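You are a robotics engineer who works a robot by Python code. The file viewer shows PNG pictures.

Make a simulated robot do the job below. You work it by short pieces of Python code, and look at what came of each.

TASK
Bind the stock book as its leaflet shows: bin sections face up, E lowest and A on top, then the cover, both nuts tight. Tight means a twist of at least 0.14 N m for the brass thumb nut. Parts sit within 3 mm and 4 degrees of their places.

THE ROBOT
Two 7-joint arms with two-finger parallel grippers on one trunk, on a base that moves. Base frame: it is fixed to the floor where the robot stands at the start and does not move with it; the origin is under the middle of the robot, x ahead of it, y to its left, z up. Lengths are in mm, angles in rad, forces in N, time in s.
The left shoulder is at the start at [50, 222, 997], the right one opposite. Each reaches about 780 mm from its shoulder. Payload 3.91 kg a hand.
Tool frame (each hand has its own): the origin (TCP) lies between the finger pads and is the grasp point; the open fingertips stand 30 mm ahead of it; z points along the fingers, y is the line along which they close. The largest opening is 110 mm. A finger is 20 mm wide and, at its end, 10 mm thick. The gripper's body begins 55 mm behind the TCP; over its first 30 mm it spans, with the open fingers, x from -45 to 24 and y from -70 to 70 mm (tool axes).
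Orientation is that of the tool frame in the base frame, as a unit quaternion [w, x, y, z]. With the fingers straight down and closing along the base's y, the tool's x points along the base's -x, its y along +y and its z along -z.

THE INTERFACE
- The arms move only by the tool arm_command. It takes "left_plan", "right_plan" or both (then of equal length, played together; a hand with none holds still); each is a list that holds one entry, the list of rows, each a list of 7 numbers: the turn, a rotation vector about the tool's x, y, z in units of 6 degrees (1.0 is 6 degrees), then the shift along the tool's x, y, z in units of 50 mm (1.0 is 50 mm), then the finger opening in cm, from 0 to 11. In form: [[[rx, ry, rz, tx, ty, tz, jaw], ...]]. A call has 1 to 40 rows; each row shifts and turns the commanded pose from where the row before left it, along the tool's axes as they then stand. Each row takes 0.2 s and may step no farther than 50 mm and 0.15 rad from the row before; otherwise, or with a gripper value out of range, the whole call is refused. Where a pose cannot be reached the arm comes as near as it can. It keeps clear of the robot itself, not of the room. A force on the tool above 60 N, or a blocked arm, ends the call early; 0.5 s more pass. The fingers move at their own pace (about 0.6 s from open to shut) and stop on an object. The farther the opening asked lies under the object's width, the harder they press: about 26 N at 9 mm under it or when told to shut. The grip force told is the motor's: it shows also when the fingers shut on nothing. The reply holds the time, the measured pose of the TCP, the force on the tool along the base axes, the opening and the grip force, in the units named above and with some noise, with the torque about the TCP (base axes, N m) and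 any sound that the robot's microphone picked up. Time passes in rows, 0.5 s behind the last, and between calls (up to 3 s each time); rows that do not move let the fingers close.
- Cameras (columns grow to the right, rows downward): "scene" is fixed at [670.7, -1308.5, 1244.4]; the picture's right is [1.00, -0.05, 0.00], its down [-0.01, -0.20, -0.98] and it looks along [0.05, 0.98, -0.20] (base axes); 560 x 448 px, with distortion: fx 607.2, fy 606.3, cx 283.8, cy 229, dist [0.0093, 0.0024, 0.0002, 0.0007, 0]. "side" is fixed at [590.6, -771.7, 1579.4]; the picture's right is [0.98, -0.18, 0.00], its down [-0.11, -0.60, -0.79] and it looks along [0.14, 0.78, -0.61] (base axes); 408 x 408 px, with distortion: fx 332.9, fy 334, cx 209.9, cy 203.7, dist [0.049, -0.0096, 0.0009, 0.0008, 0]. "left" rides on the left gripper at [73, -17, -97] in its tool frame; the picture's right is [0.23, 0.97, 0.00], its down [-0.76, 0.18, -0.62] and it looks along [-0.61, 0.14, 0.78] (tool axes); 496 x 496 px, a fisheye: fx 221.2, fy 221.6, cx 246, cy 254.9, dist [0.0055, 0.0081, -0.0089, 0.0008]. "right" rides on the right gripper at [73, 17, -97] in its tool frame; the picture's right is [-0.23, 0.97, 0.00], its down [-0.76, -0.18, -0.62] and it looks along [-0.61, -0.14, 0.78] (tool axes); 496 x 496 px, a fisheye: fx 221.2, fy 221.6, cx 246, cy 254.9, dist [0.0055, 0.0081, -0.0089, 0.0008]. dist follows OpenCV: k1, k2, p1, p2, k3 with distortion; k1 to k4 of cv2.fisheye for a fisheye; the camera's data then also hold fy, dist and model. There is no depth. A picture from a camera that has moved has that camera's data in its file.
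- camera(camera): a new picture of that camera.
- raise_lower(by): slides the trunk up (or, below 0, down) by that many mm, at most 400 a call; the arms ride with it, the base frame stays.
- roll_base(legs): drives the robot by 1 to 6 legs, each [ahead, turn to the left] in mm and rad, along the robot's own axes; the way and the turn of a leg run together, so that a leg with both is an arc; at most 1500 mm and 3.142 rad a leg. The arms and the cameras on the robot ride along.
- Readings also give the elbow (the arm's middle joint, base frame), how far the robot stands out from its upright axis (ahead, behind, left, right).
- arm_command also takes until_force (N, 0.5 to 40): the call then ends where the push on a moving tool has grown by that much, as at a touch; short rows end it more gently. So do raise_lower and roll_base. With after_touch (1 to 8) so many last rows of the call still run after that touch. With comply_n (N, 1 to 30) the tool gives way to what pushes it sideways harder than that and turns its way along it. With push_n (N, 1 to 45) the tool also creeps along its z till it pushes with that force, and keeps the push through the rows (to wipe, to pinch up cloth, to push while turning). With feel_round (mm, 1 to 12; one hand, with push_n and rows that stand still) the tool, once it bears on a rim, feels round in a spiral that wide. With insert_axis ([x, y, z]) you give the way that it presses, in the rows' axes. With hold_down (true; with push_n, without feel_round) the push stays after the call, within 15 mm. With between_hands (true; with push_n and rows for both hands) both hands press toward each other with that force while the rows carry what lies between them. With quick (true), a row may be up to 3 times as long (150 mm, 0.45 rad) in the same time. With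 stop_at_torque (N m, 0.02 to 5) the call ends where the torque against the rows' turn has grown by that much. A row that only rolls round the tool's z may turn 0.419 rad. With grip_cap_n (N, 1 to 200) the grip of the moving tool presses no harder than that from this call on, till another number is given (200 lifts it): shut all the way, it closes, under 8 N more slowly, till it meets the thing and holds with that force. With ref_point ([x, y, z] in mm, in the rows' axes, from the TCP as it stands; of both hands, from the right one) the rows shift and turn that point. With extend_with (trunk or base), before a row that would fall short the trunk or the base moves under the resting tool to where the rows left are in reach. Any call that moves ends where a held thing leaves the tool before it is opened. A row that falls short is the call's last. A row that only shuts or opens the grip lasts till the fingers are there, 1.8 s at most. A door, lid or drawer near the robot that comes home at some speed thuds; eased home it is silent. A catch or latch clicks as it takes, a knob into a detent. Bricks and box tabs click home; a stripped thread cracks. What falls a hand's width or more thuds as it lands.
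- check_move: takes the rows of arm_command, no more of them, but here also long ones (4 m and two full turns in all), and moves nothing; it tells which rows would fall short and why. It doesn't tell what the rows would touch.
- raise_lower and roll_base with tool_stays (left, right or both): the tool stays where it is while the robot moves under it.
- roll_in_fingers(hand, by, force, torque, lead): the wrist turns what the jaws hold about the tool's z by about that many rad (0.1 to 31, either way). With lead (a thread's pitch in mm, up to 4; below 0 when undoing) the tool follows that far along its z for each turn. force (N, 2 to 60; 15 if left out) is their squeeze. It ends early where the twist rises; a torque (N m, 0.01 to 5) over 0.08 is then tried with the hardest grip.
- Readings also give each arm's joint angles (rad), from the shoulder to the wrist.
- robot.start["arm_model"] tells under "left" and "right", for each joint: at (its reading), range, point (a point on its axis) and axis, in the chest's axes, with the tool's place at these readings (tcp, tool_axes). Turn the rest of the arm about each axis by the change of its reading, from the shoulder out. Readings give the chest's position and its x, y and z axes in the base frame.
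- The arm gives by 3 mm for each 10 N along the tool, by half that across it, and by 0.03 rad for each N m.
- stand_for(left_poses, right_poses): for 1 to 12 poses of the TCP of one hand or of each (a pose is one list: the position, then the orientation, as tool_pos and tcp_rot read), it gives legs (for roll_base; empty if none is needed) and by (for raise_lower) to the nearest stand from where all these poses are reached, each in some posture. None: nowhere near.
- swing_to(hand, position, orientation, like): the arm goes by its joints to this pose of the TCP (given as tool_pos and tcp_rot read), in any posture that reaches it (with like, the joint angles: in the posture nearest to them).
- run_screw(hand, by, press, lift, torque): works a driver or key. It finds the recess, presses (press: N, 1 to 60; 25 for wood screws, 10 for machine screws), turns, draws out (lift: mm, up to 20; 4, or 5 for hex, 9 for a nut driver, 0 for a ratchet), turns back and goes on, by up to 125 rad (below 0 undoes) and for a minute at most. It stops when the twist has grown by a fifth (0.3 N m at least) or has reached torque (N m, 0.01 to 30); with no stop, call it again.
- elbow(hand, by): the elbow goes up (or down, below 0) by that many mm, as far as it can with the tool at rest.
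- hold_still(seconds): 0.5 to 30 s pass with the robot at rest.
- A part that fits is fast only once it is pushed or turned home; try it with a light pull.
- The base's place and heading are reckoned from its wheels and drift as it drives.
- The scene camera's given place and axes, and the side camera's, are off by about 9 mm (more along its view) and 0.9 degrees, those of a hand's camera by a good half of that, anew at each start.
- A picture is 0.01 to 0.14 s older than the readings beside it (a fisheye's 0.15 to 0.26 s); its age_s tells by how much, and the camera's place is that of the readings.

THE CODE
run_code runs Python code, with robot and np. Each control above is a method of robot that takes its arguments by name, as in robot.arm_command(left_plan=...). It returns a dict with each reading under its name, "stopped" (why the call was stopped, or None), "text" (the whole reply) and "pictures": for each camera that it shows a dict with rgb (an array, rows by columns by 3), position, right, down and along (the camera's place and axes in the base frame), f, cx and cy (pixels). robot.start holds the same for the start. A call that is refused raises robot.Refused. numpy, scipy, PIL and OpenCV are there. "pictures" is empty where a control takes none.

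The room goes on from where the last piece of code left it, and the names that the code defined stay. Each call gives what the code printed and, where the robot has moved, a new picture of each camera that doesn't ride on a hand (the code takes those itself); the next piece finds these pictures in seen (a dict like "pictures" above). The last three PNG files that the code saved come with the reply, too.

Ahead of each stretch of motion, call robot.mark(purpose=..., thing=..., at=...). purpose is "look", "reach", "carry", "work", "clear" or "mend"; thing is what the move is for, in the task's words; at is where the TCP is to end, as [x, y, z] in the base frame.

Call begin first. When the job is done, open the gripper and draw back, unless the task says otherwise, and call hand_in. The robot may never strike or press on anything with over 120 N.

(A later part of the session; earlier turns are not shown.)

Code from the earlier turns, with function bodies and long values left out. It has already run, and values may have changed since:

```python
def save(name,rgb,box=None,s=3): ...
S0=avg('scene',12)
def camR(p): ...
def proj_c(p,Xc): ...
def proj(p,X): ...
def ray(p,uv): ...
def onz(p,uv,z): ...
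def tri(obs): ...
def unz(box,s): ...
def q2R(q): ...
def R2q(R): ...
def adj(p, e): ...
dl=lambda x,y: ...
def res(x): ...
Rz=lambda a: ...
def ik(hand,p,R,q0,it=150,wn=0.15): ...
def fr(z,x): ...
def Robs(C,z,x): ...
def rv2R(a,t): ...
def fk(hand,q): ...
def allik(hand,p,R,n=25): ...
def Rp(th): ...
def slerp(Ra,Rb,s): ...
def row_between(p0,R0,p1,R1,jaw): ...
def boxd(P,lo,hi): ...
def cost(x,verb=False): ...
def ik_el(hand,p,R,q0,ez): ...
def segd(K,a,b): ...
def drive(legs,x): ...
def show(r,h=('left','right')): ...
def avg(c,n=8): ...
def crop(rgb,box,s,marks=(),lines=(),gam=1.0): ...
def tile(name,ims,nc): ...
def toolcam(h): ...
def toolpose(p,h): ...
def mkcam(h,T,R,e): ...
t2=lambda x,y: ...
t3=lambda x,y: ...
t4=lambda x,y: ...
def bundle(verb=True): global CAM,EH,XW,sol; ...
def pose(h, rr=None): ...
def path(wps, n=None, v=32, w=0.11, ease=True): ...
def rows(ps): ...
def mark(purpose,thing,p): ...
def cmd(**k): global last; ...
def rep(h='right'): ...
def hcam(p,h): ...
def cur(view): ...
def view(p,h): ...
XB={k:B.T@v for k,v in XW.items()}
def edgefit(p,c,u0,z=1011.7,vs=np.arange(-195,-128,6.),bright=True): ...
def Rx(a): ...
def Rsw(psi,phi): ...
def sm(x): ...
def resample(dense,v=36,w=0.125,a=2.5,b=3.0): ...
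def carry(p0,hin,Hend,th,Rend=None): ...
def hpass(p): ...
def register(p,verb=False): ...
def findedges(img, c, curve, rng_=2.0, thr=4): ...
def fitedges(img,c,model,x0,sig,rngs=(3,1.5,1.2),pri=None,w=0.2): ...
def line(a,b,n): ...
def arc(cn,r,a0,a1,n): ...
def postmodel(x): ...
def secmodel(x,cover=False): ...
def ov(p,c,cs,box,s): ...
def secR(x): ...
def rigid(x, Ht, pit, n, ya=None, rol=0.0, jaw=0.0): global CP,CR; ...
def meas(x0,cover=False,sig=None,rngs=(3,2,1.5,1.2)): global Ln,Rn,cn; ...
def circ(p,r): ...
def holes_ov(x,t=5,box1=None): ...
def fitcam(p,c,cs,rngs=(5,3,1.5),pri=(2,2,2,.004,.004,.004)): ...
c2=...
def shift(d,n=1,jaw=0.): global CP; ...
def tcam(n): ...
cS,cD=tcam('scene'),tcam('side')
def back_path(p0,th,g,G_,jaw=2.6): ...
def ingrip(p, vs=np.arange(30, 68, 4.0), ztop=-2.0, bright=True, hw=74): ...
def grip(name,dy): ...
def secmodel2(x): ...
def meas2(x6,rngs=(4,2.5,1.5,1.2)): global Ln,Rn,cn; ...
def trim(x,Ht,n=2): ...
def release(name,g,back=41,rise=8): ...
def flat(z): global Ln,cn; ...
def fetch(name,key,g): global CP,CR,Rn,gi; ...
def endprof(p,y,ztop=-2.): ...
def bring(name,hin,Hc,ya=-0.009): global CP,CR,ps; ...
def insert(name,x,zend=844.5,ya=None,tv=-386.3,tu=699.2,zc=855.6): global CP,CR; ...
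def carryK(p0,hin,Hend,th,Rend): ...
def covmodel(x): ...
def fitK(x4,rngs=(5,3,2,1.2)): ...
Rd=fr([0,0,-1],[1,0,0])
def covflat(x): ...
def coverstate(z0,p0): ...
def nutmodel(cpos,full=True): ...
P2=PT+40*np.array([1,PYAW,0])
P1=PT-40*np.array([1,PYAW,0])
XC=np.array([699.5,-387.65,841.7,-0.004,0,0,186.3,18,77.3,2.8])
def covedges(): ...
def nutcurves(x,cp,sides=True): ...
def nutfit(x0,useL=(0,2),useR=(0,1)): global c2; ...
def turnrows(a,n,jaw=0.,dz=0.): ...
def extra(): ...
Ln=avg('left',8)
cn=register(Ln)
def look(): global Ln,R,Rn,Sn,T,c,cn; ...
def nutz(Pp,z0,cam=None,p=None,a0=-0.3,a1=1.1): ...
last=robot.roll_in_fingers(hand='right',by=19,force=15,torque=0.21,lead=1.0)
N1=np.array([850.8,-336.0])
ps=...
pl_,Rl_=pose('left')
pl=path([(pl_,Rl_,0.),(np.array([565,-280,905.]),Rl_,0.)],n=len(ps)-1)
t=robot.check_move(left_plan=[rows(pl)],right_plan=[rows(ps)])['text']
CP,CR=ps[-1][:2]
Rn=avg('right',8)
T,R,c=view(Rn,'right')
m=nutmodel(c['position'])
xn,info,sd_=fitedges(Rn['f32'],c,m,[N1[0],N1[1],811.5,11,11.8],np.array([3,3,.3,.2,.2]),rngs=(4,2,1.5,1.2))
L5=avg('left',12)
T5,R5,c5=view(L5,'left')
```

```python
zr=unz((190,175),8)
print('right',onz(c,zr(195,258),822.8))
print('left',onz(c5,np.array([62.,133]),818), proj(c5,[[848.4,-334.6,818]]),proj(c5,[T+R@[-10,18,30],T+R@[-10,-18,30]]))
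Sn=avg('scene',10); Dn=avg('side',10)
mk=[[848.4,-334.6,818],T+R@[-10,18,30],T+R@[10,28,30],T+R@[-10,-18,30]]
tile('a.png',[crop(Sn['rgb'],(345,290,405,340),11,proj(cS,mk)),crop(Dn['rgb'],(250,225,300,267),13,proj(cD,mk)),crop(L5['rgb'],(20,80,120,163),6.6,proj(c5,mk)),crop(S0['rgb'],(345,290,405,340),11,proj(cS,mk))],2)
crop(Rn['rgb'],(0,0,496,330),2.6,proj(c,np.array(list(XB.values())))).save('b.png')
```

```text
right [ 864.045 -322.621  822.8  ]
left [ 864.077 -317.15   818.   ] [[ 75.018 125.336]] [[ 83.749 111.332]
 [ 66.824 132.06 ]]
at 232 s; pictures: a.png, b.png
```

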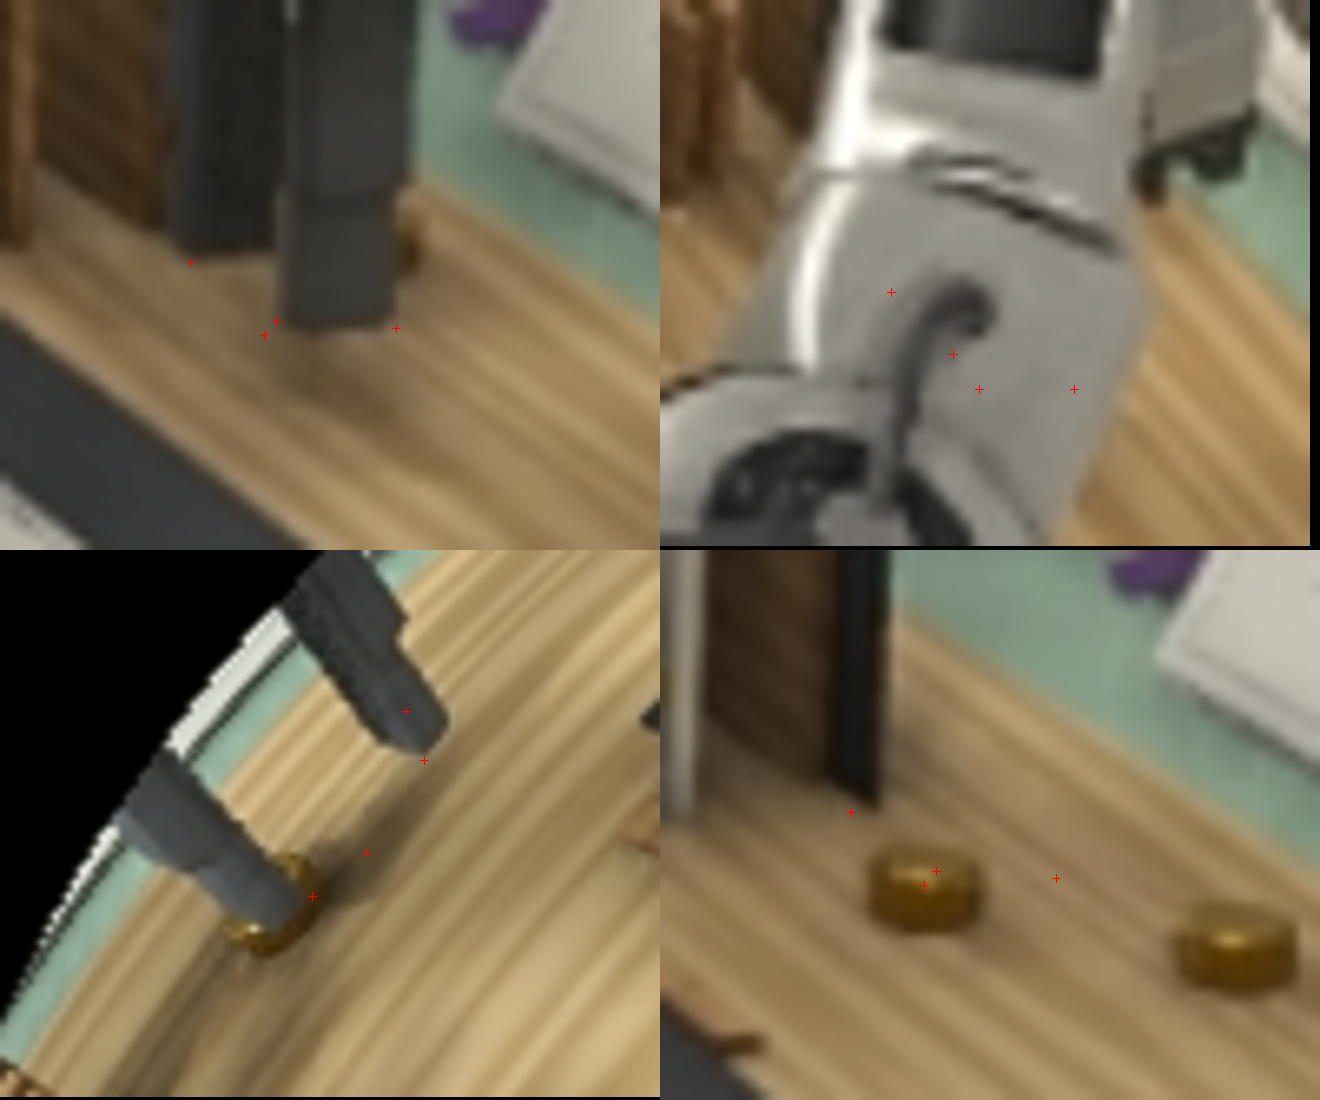

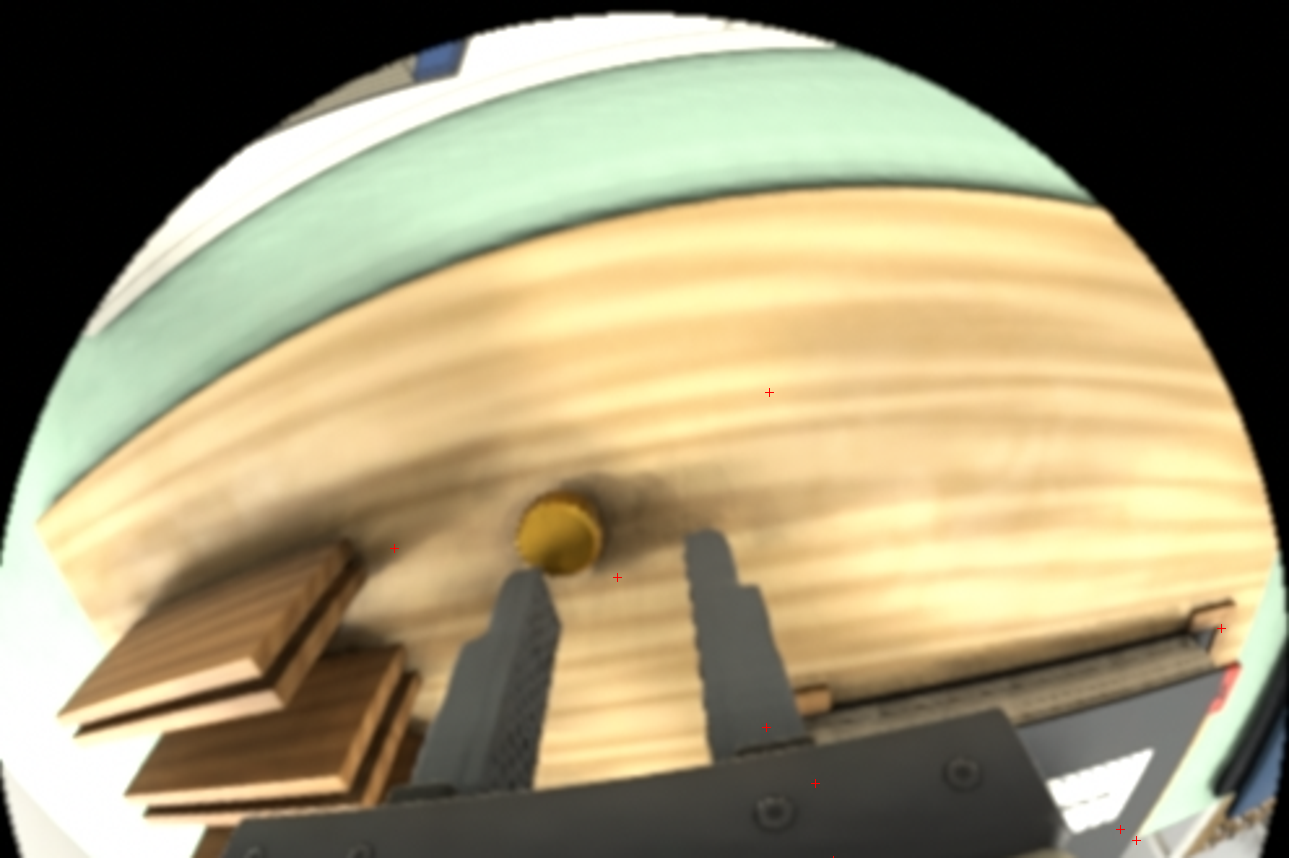

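```python
xn,info,sd_=fitedges(Rn['f32'],c,m,[864,-322.6,811.5,11,11.8],np.array([3,3,.3,.2,.2]),rngs=(3,2,1.5,1.2)); print(xn,info)
d=np.r_[xn[:2],852.]-T; print(d)
ps=path([(CP,CR,3.6),(CP+d*[.55,.55,0]+[0,0,2.5],CR,3.8),(CP+d*[1,1,0],CR,3.8),(CP+d,CR,3.6)],n=5,ease=False)
mark('mend','brass thumb nut',np.r_[xn[:2],843.5]); cmd(right_plan=[rows(ps)]); rep(); CP,CR=ps[-1][:2]
Rn=avg('right',8); T,R,c=view(Rn,'right'); print(T)
m=nutmodel(c['position']); xn2,info,sd_=fitedges(Rn['f32'],c,m,xn,np.array([3,3,.3,.2,.2]),rngs=(3,1.5,1.2)); print(xn2,info,xn2[:3]-T)
ov(Rn,c,m(xn2),(190,175,290,275),8).save('a.png')
```

```text
[ 862.935 -322.293  811.482   10.663   11.225] [(15, -0.0, 0.51), (12, -0.09, 0.44), (11, 0.02, 0.51)]
[12.37  13.912 -6.019]
t 233.7 stop None right [ 863.432 -322.525  852.   ] z [-0.004, 0.0006, -1.0] x [1.0, 0.0059, -0.004] F [-0.011 -0.728  0.9  ] M [-0.057  0.017  0.01 ] gap 35.8 0.0 
   q [1.285, 0.407, -1.258, 1.29, -1.878, 1.681, 0.799] el [ 652.263 -516.468 1016.4  ] chest z 1089.5 
[ 863.02  -322.064  852.569]
[ 863.228 -323.307  811.491   11.044   11.207] [(5, 0.06, 0.83), 0, (9, -0.06, 0.53)] [  0.209  -1.243 -41.079]
at 234 s; pictures: scene, side, a.png
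```

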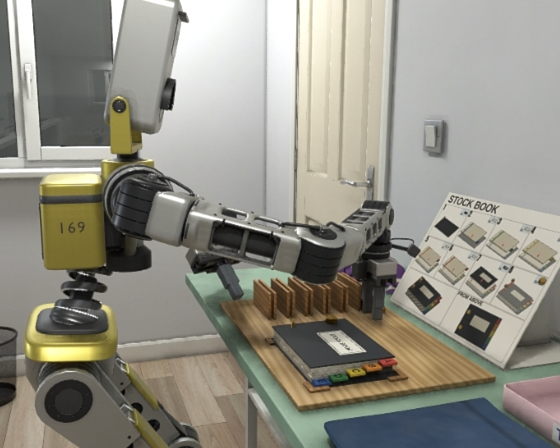

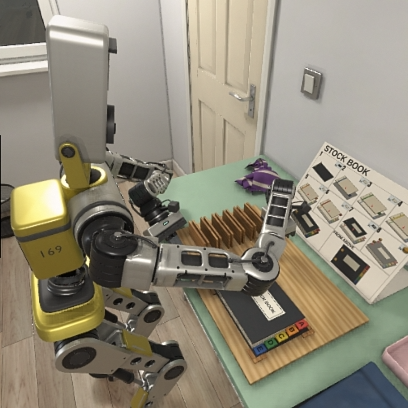

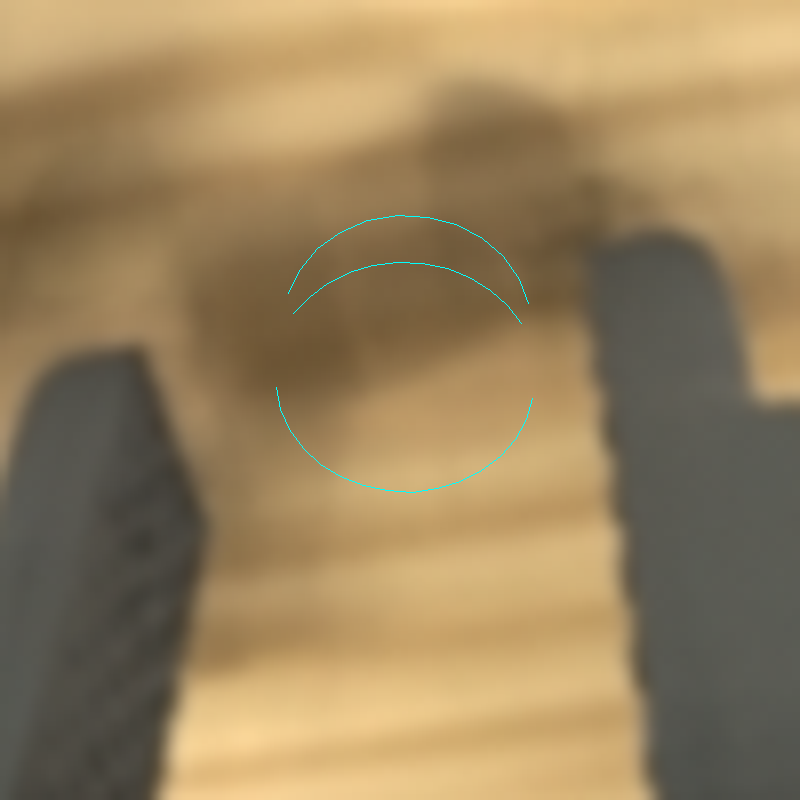

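```python
print(last['text'])
L6=avg('left',6); Sn=avg('scene',8); Dn=avg('side',8)
save('a.png',Rn['rgb'],None,2.4); save('b.png',L6['rgb'],None,2.4)
tile('c.png',[crop(Sn['rgb'],(300,250,470,380),4.5),crop(Dn['rgb'],(215,180,345,290),5.5)],2)
```

```text
clock: 233.7
left_tool_pos: [622.5, -104.8, 905.2]
left_tcp_rot: [0.146, 0.815, -0.431, 0.359]
left_force: [0.5, -0.1, 0.2]
left_moment: [-0.02, 0.0, -0.03]
left_finger_gap: 0.0
left_finger_force: 20.0
left_joint angles: [0.958, 0.237, -1.431, 2.468, -2.606, 1.489, 0.73]
left_elbow: [584.6, 256.1, 924.2]
right_tool_pos: [919.8, -59.2, 852.0]
right_tcp_rot: [0.0, 0.989, 0.149, -0.002]
right_force: [0.2, -0.7, 0.9]
right_moment: [-0.06, 0.0, 0.01]
right_finger_gap: 35.8
right_finger_force: 0.0
right_joint angles: [1.285, 0.407, -1.258, 1.29, -1.878, 1.681, 0.799]
right_elbow: [773.7, -305.9, 1016.4]
right joints allow a turn about the tool's z of: [2.443, -3.84]
trunk travel left (down, up): [-331.0, 151.0]
robot x, y, heading: [374.2, -85.7, 0.273]
stands out: [631.0, 293.0, 340.0, 394.0]
chest position: [376.9, -82.7, 1089.5]
chest axes: [[0.9629, 0.2698, 0.0], [-0.2698, 0.9629, 0.0], [0.0, 0.0, 1.0]]
at 234 s; pictures: a.png, b.png, c.png
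```

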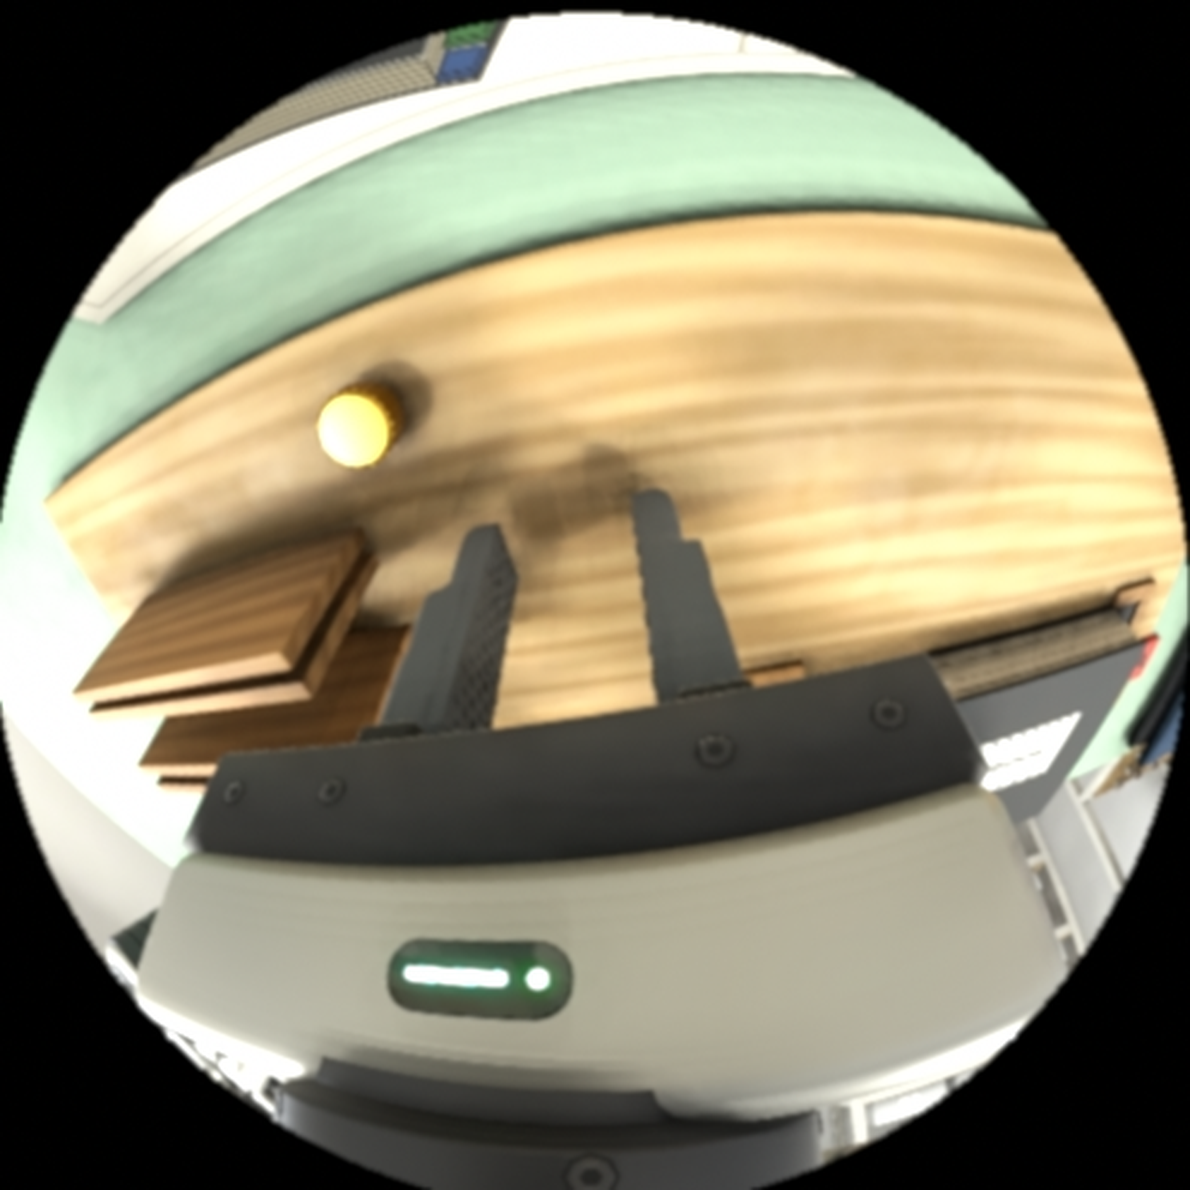

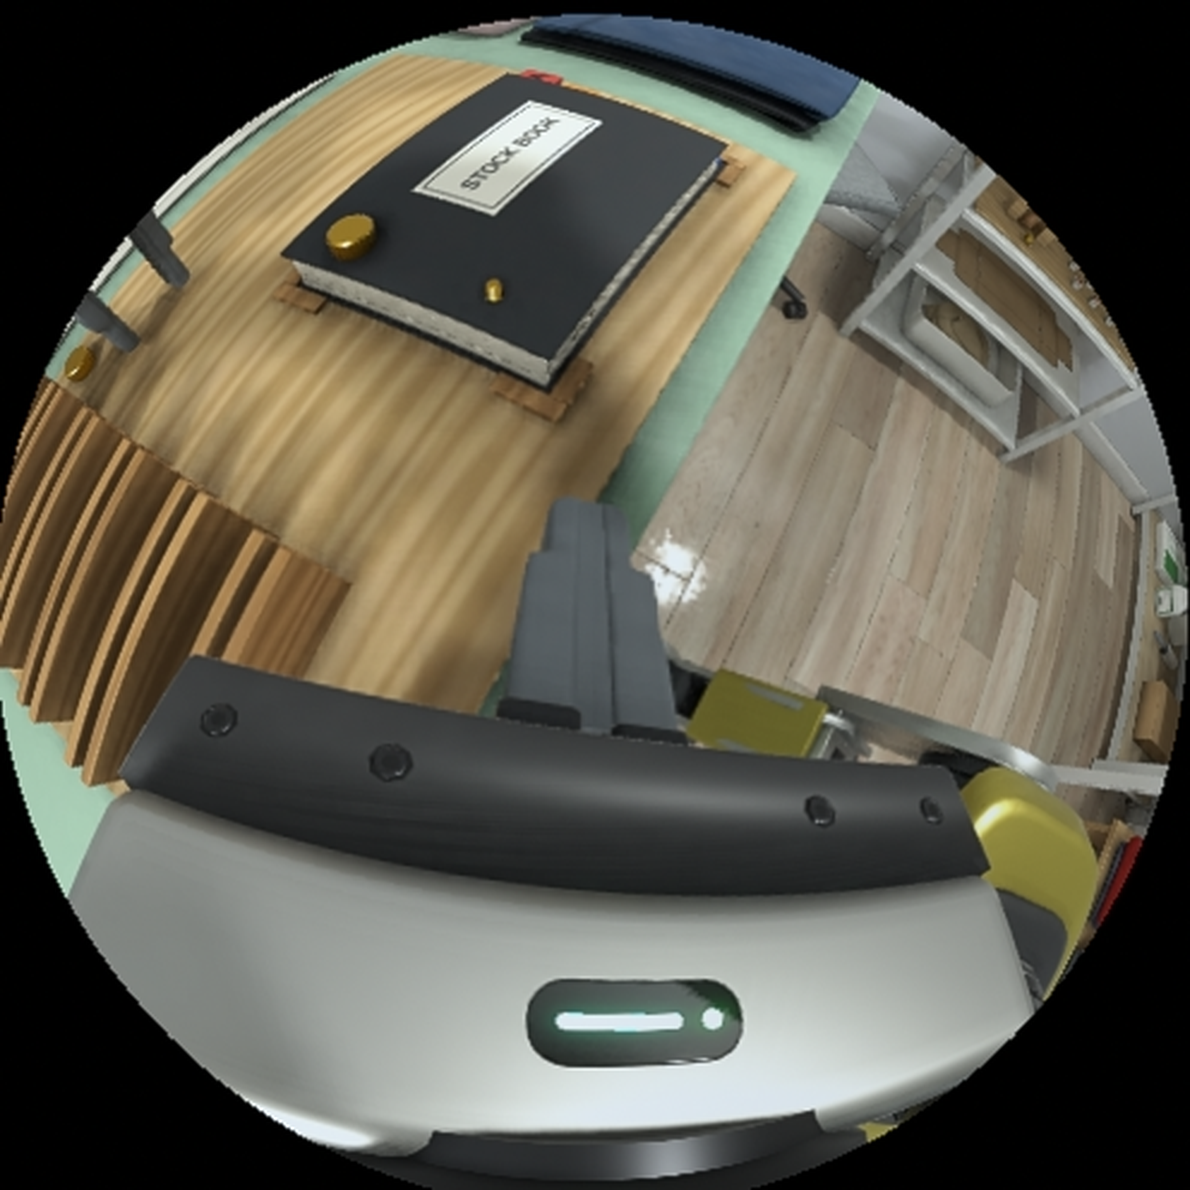

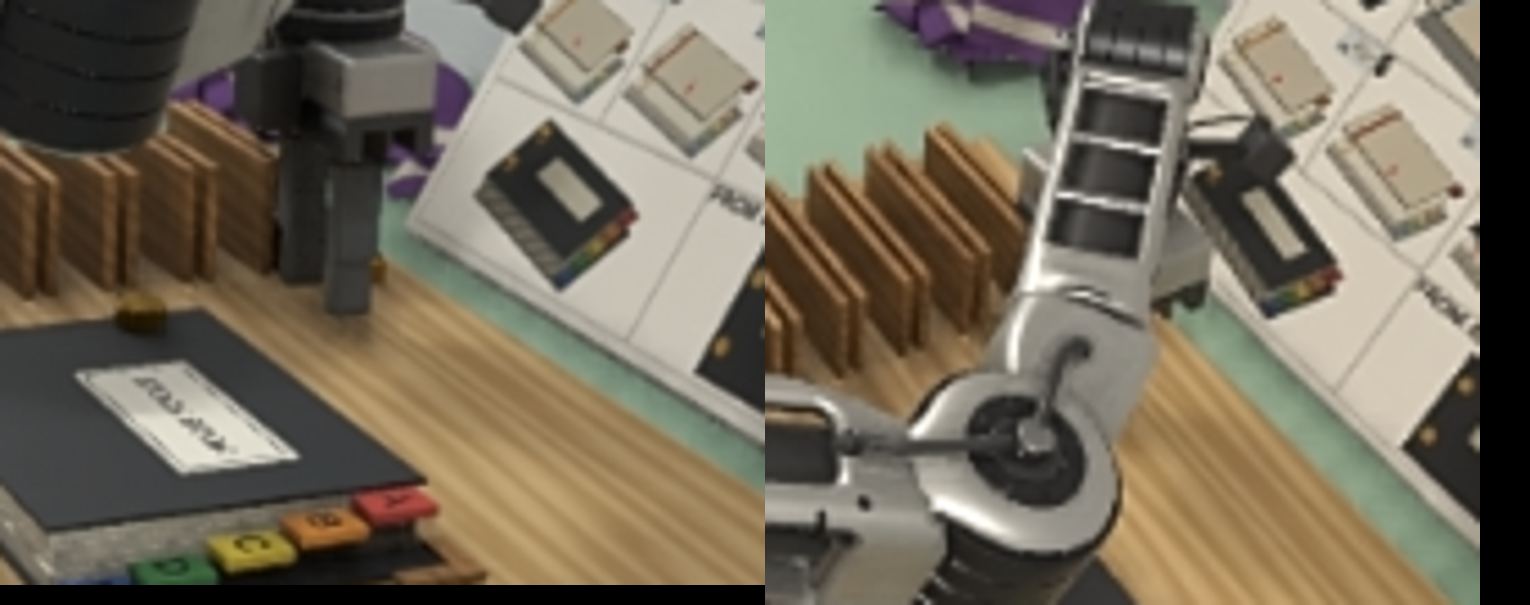

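```python
a0=onz(c,np.array([355,430])/2.4-.5,822.8); print(a0)
last=robot.hold_still(seconds=1.0)
Rn=avg('right',8); T,R,c=view(Rn,'right'); print(T)
m=nutmodel(c['position']); xn,info,sd_=fitedges(Rn['f32'],c,m,[a0[0],a0[1],811.5,11,11.8],np.array([3,3,.3,.2,.2]),rngs=(3,1.5,1.2)); print(xn,info)
ov(Rn,c,m(xn),(20,90,300,310),4.5).save('a.png')
for uv in [(358,530),(377,556)]: print('rack end',onz(c,np.array(uv)/2.4,811.5))
print('board edge',onz(c,np.array([300,328])/2.4,811.5))
```

```text
[ 909.35  -274.451  822.8  ]
[ 862.984 -321.837  852.669]
[ 909.337 -273.958  811.497   10.32    13.439] [(16, 0.01, 0.22), (12, 0.0, 0.18), (7, -0.05, 0.34)]
rack end [ 875.736 -254.517  811.5  ]
rack end [ 865.044 -256.586  811.5  ]
board edge [ 940.386 -263.942  811.5  ]
at 235 s; pictures: scene, side, a.png
```

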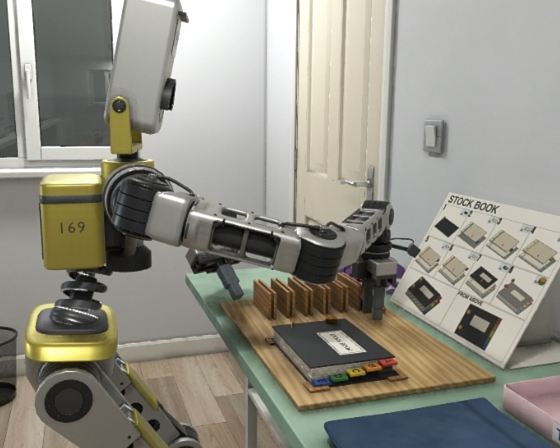

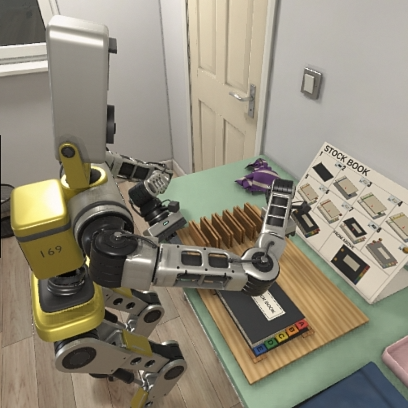

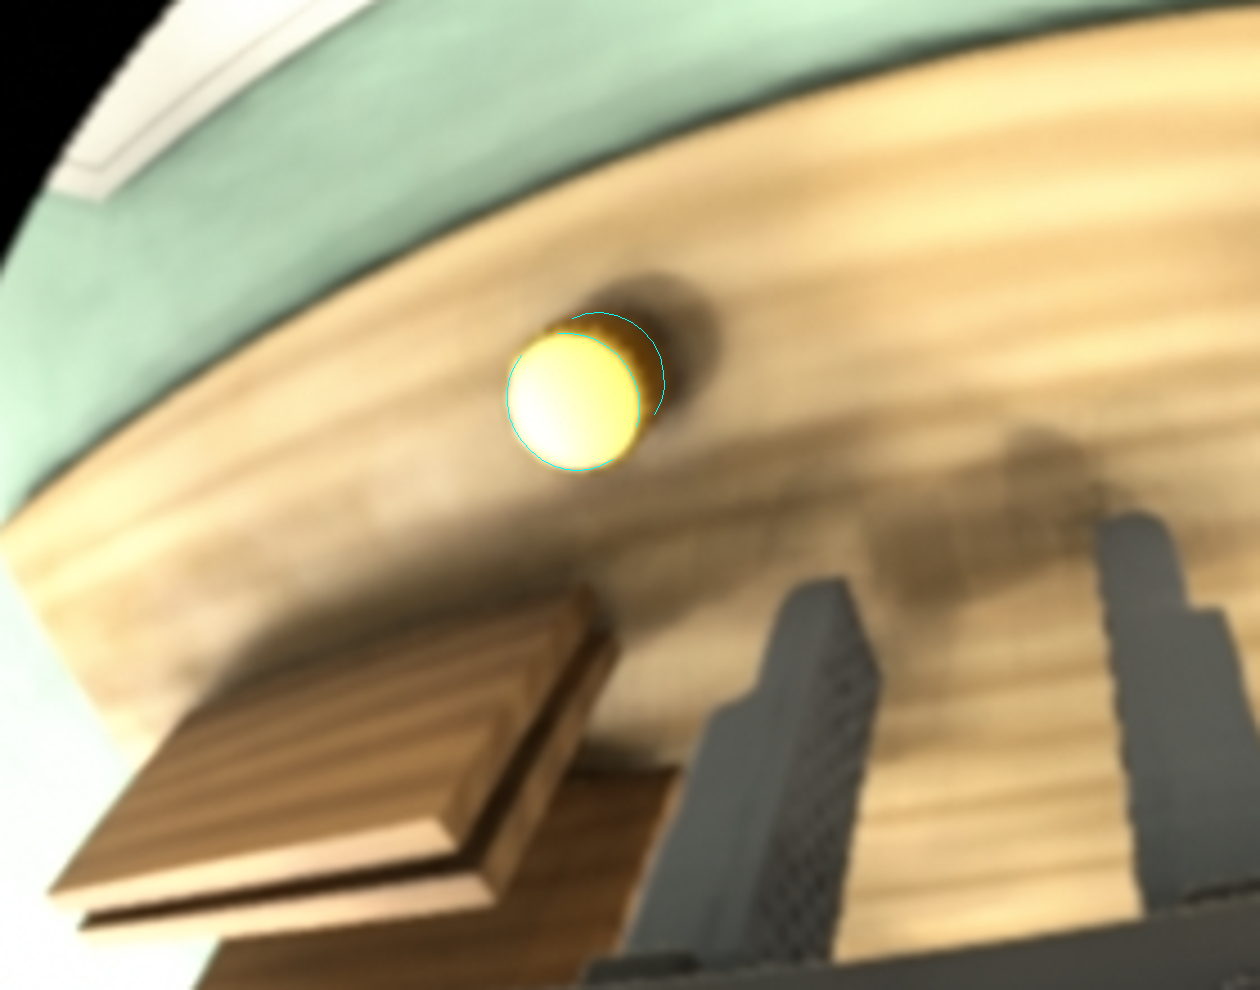

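```python
d=np.array([909.4,-274.3,852.])-T
ps=path([(CP,CR,3.6),(CP+d*[.4,.25,0]+[0,0,11],CR,3.6),(CP+d*[.95,.92,0]+[0,0,11],CR,3.6),(CP+d,CR,3.6)],v=22)
t=robot.check_move(right_plan=[rows(ps)])['text']; print(len(ps),t); assert t.startswith('every')
mark('reach','brass thumb nut',[909.4,-274.3,843.5]); cmd(right_plan=[rows(ps)]); rep(); CP,CR=ps[-1][:2]
Rn=avg('right',8); T,R,c=view(Rn,'right'); print(T)
m=nutmodel(c['position']); xn2,info,sd_=fitedges(Rn['f32'],c,m,np.r_[xn[:3],11,11.8],np.array([3,3,.3,.2,.2]),rngs=(3,1.5,1.2)); print(xn2,info,xn2[:3]-T)
ov(Rn,c,m(xn2),(190,175,290,275),8).save('a.png')
```

```text
7 every row is in reach
t 236.3 stop None right [ 910.21  -274.495  851.9  ] z [-0.004, 0.0006, -1.0] x [1.0, 0.0059, -0.004] F [ 0.258 -0.182  0.8  ] M [-0.026  0.018 -0.03 ] gap 35.8 0.2 
   q [1.358, 0.136, -1.283, 0.866, -1.897, 1.627, 0.661] el [ 671.983 -435.93  1032.1  ] chest z 1089.5 
[ 910.023 -274.748  852.457]
[ 910.505 -274.339  811.491   10.913   12.147] [(16, -0.0, 0.44), (12, 0.03, 0.34), (9, -0.15, 0.5)] [  0.482   0.409 -40.966]
at 236 s; pictures: scene, side, a.png
```

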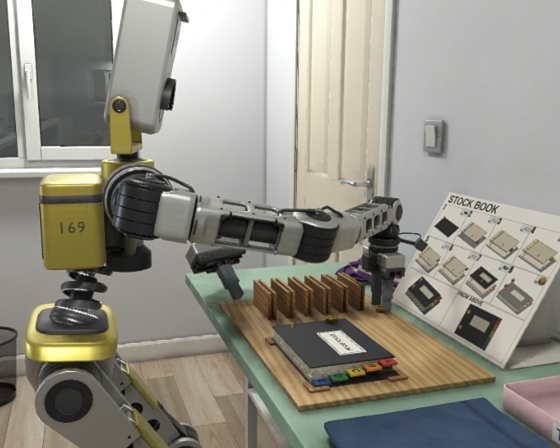

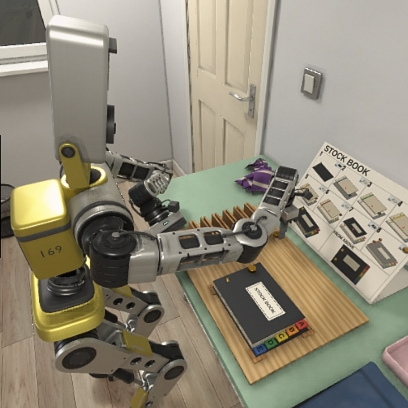

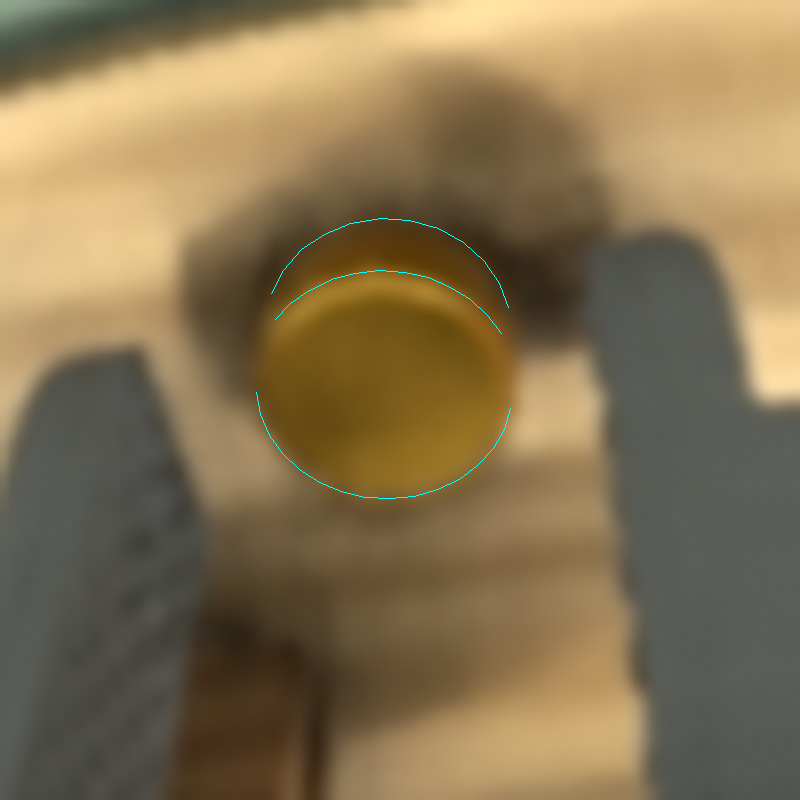

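```python
d=np.r_[xn2[:2]+[-0.5,0],843.5]-T
cmd(right_plan=[shift(d*[1,1,.5],1,3.2)+shift(d*[0,0,.35],1,3.0)+shift(d*[0,0,.15],1,2.8)+shift([0,0,0],3,0.)]); rep()
assert 18<last['right_finger_gap']<24
Rn=avg('right',4); T,R,c=view(Rn,'right'); print(T,CP); CP=(CP+T)/2
tg=P1+[0.6,0,36.2]
ps=path([(CP,CR,0.),(CP+[-3,-14,32],Rd,0.),(np.array([810,-340,900]),Rd,0.),(np.array([730,-368,902]),Rd,0.),(tg+[9,2,11],Rd,0.),(tg,Rd,0.)],v=36)
t=robot.check_move(right_plan=[rows(ps)])['text']; print(len(ps),t); assert t.startswith('every')
mark('carry','brass thumb nut',tg); cmd(right_plan=[rows(ps)]); rep(); rep('left'); CP,CR=ps[-1][:2]
Rn=avg('right',10); T,R,c=view(Rn,'right'); print(T); Ln=avg('left',12); Sn=avg('scene',10)
tile('a.png',[crop(Rn['rgb'],(190,175,290,275),7),crop(Ln['rgb'],(165,70,245,150),8.75,gam=.7),crop(Sn['rgb'],(272,303,316,347),16),crop(Rn['rgb'],(96,0,496,400),1.75)],2)
```

```text
t 237.9 stop None right [ 908.632 -273.496  842.2  ] z [-0.002, 0.0003, -1.0] x [1.0, 0.0019, -0.002] F [-0.307 -0.325  0.2  ] M [ 0.007 -0.012 -0.01 ] gap 20.6 26.6 
   q [1.342, 0.134, -1.29, 0.862, -1.904, 1.609, 0.668] el [ 672.539 -441.008 1029.3  ] chest z 1089.5 
[ 909.052 -273.911  842.114] [ 909.569 -274.143  842.355]
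12 every row is in reach
t 240.5 stop None right [ 660.173 -386.821  886.4  ] z [-0.002, 0.0003, -1.0] x [1.0, 0.0019, -0.002] F [ 0.334 -0.623  0.   ] M [-0.004  0.022  0.01 ] gap 20.6 26.1 
   q [1.201, 0.972, -1.213, 2.283, -1.695, 1.742, 1.241] el [ 546.343 -649.324 1032.3  ] chest z 1089.6 
t 240.5 stop None left [ 565.641 -280.249  905.1  ] z [0.2814, -0.6567, -0.6997] x [0.1823, -0.6793, 0.7109] F [ 0.067 -0.125  0.3  ] M [0.027 0.055 0.01 ] gap 0.0 20.5 
   q [0.958, 0.239, -1.431, 2.468, -2.606, 1.489, 0.73] el [633.67   76.202 924.2  ] chest z 1089.6 
[ 660.901 -387.373  887.187]
at 241 s; pictures: scene, side, a.png
```

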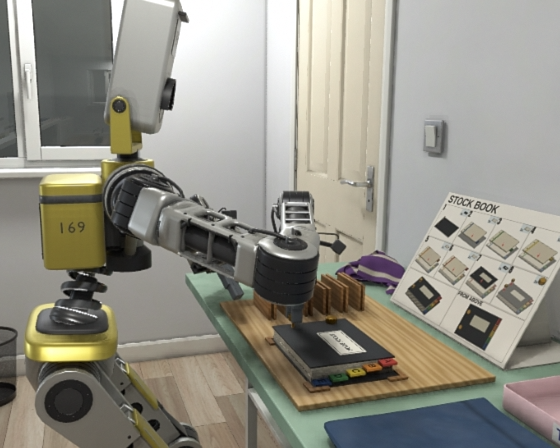

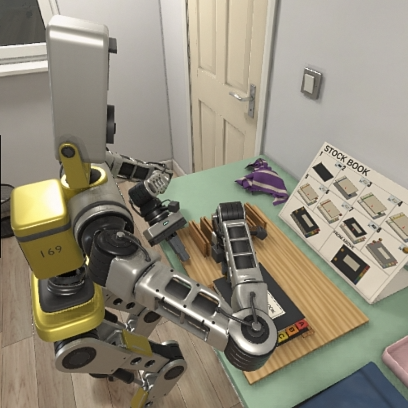

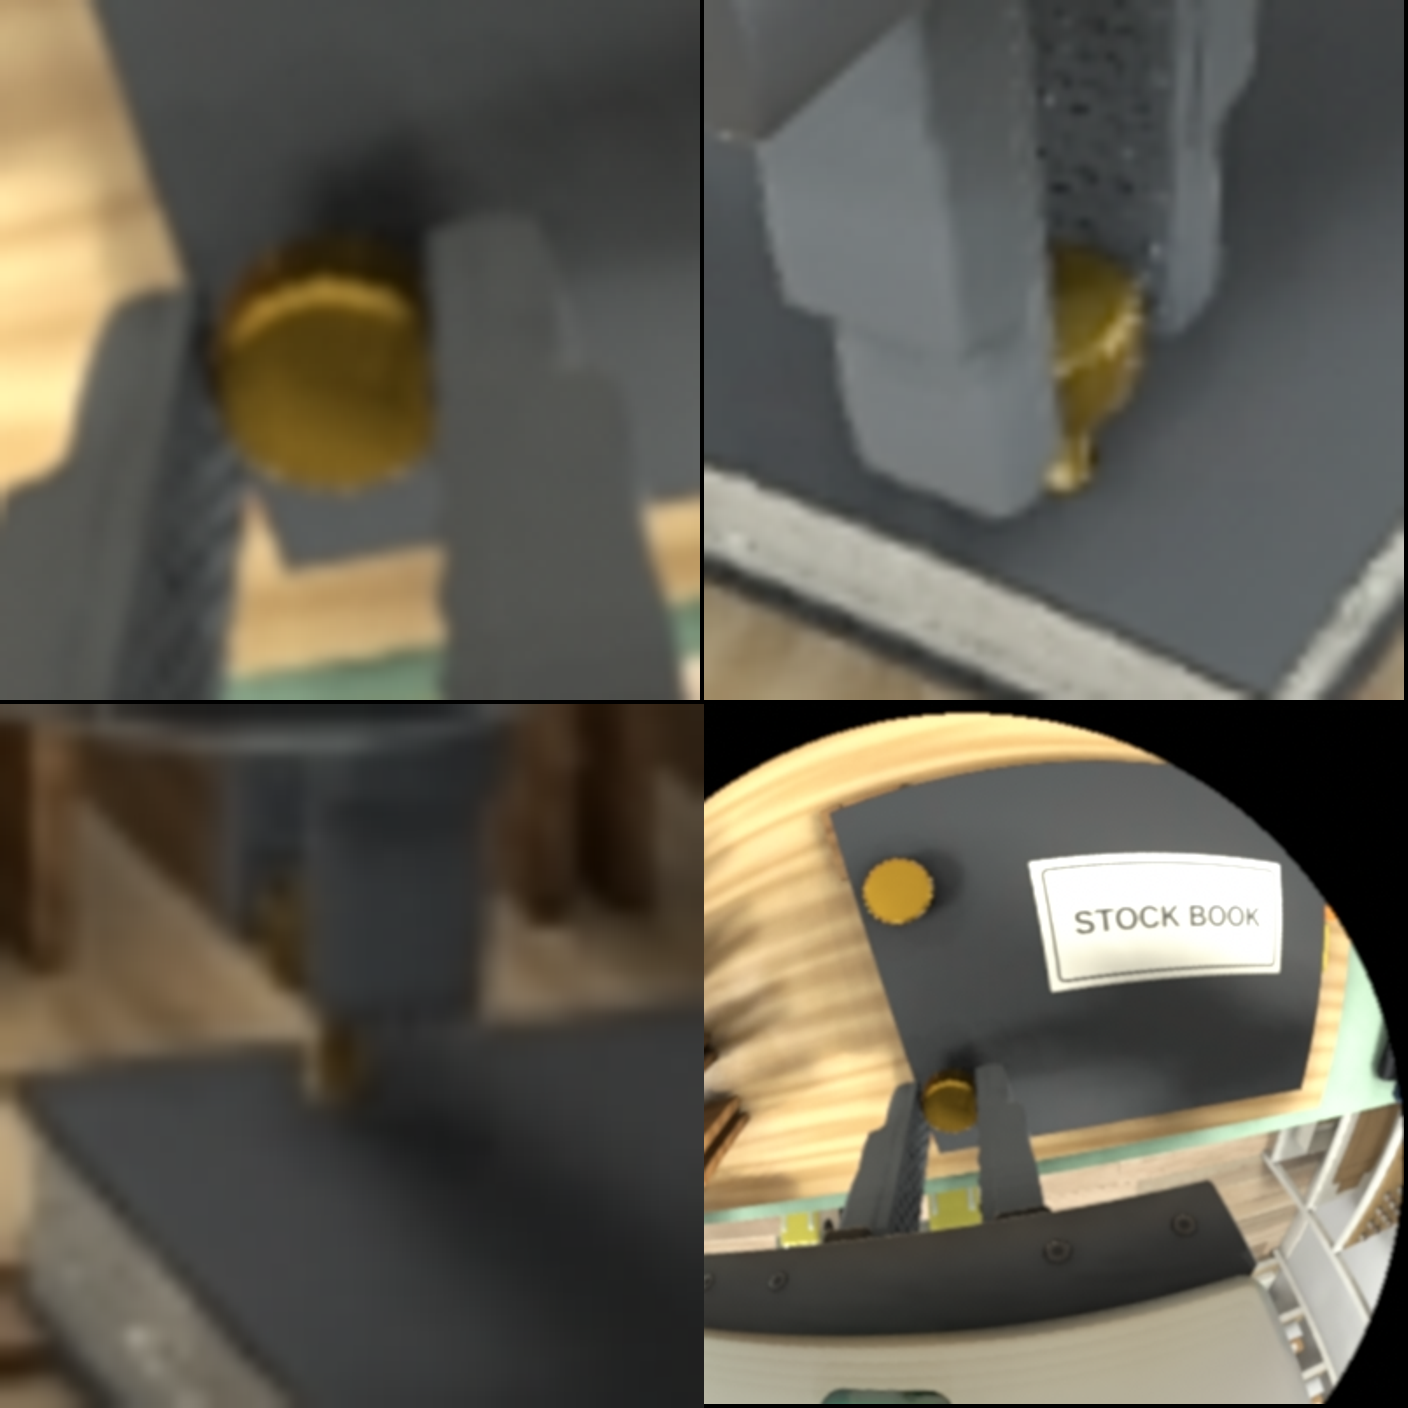

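```python
def cov4():
    u,v,z,ya,pit,rol,L,dh,W,t=XC; R=secR(XC); o_=XC[:3]
    cs=[line([W,0,0],[W,-90,0],20),line([-20,dh,0],[45,dh,0],24),line([-W,-35,0],[-W,-175,0],24),line([-W,16,0],[-W,4,0],5),line([-10,-L,0],[-70,-L,0],12)]
    return [(X@R.T+o_,T@R.T) for X,T in cs]
def nut1fit(z0):
    global c2,c6
    c2=fitcam(Rn,c,cov4(),rngs=(4,2,1.2),pri=(1.5,1.5,1.5,.004,.004,.004)); print('cam shift',c2['position']-c['position'])
    xr,info,_=fitedges(Rn['f32'],c2,lambda x:[arc([x[0],x[1],853.0],x[2],0,6.1,30)],[P2[0],P2[1],10.6],np.array([3,3,1.]),rngs=(2,1.2)); print('far nut seen at',xr,xr[:2]-P2[:2],info)
    gR=(255*(Rn['f32']/255)**0.7).astype(np.float32)
    x,info,_=fitedges(gR,c2,lambda x:nutcurves(x,c2['position'])[:2],[P1[0],P1[1],z0,11.15,12],np.array([3,3,.02,.2,.02]),rngs=(3,1.5,1)); print('nut',x,x[:3]-P1,info)
    d=np.array(P1[:2])-c6['position'][:2]; a=np.arctan2(d[1],d[0]); nn=np.array([np.sin(a),-np.cos(a),0])
    side=[line(x[:3]+11*nn+[0,0,1],x[:3]+11*nn+[0,0,11],6)]
    uv=proj(c6,x[:3]+[0,0,5])[0].astype(int); uv2=proj(c2,x[:3]+[0,0,5])[0].astype(int)
    tile('a.png',[ov(dict(rgb=np.clip(Ln['f32']*1.8,0,255).astype(np.uint8)),c6,nutcurves(x,c6['position'])+side+[circ(np.r_[P1[:2],841.7],2.9)],(uv[0]-22,uv[1]-22,uv[0]+22,uv[1]+22),15),ov(Rn,c2,nutcurves(x,c2['position']),(uv2[0]-30,uv2[1]-30,uv2[0]+30,uv2[1]+30),11)],2)
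    ov(Rn,c2,cov4()+[circ(P2+[0,0,3.3],10.6)],(120,20,496,300),3).save('b.png')
    return x
# left camera tied to post 1 in the picture before the nut came
pm=lambda x:[arc([x[0],x[1],849.6],2.9,a_-1.3,a_+1.3,9),arc([x[0],x[1],841.7],2.9,a_+np.pi-1.2,a_+np.pi+1.2,9)]+[line(np.array([x[0],x[1],842.5])+s*2.9*nn_,np.array([x[0],x[1],849])+s*2.9*nn_,6) for s in(-1,1)]
d=P1[:2]-c5['position'][:2]; a_=np.arctan2(d[1],d[0]); nn_=np.array([np.sin(a_),-np.cos(a_),0])
xq,info,_=fitedges(L6['f32'],c5,pm,P1[:2],np.array([3,3.]),rngs=(2,1.2)); print('post in left view',xq-P1[:2],info)
c6=dict(c5); c6['position']=c5['position']-np.r_[xq-P1[:2],0]
xn=nut1fit(T[2]-31.2)
```

```text
post in left view [-0.634  0.851] [(9, 0.15, 0.14), (9, 0.14, 0.14), (6, -0.52, 0.3), (6, 0.03, 0.09)]
[(18, 0.18), (24, -0.03), (24, -0.1), (5, 0.21), (12, -0.02)]
cam shift [0.906 0.663 2.406]
far nut seen at [ 738.481 -387.064   11.336] [-0.719 -0.364] [(30, 0.01, 0.47)]
nut [ 661.541 -386.39   855.987   11.232   12.   ] [2.341 0.11  6.287] [(13, -0.03, 0.29), (9, -0.07, 0.23)]
at 241 s; pictures: a.png, b.png
```

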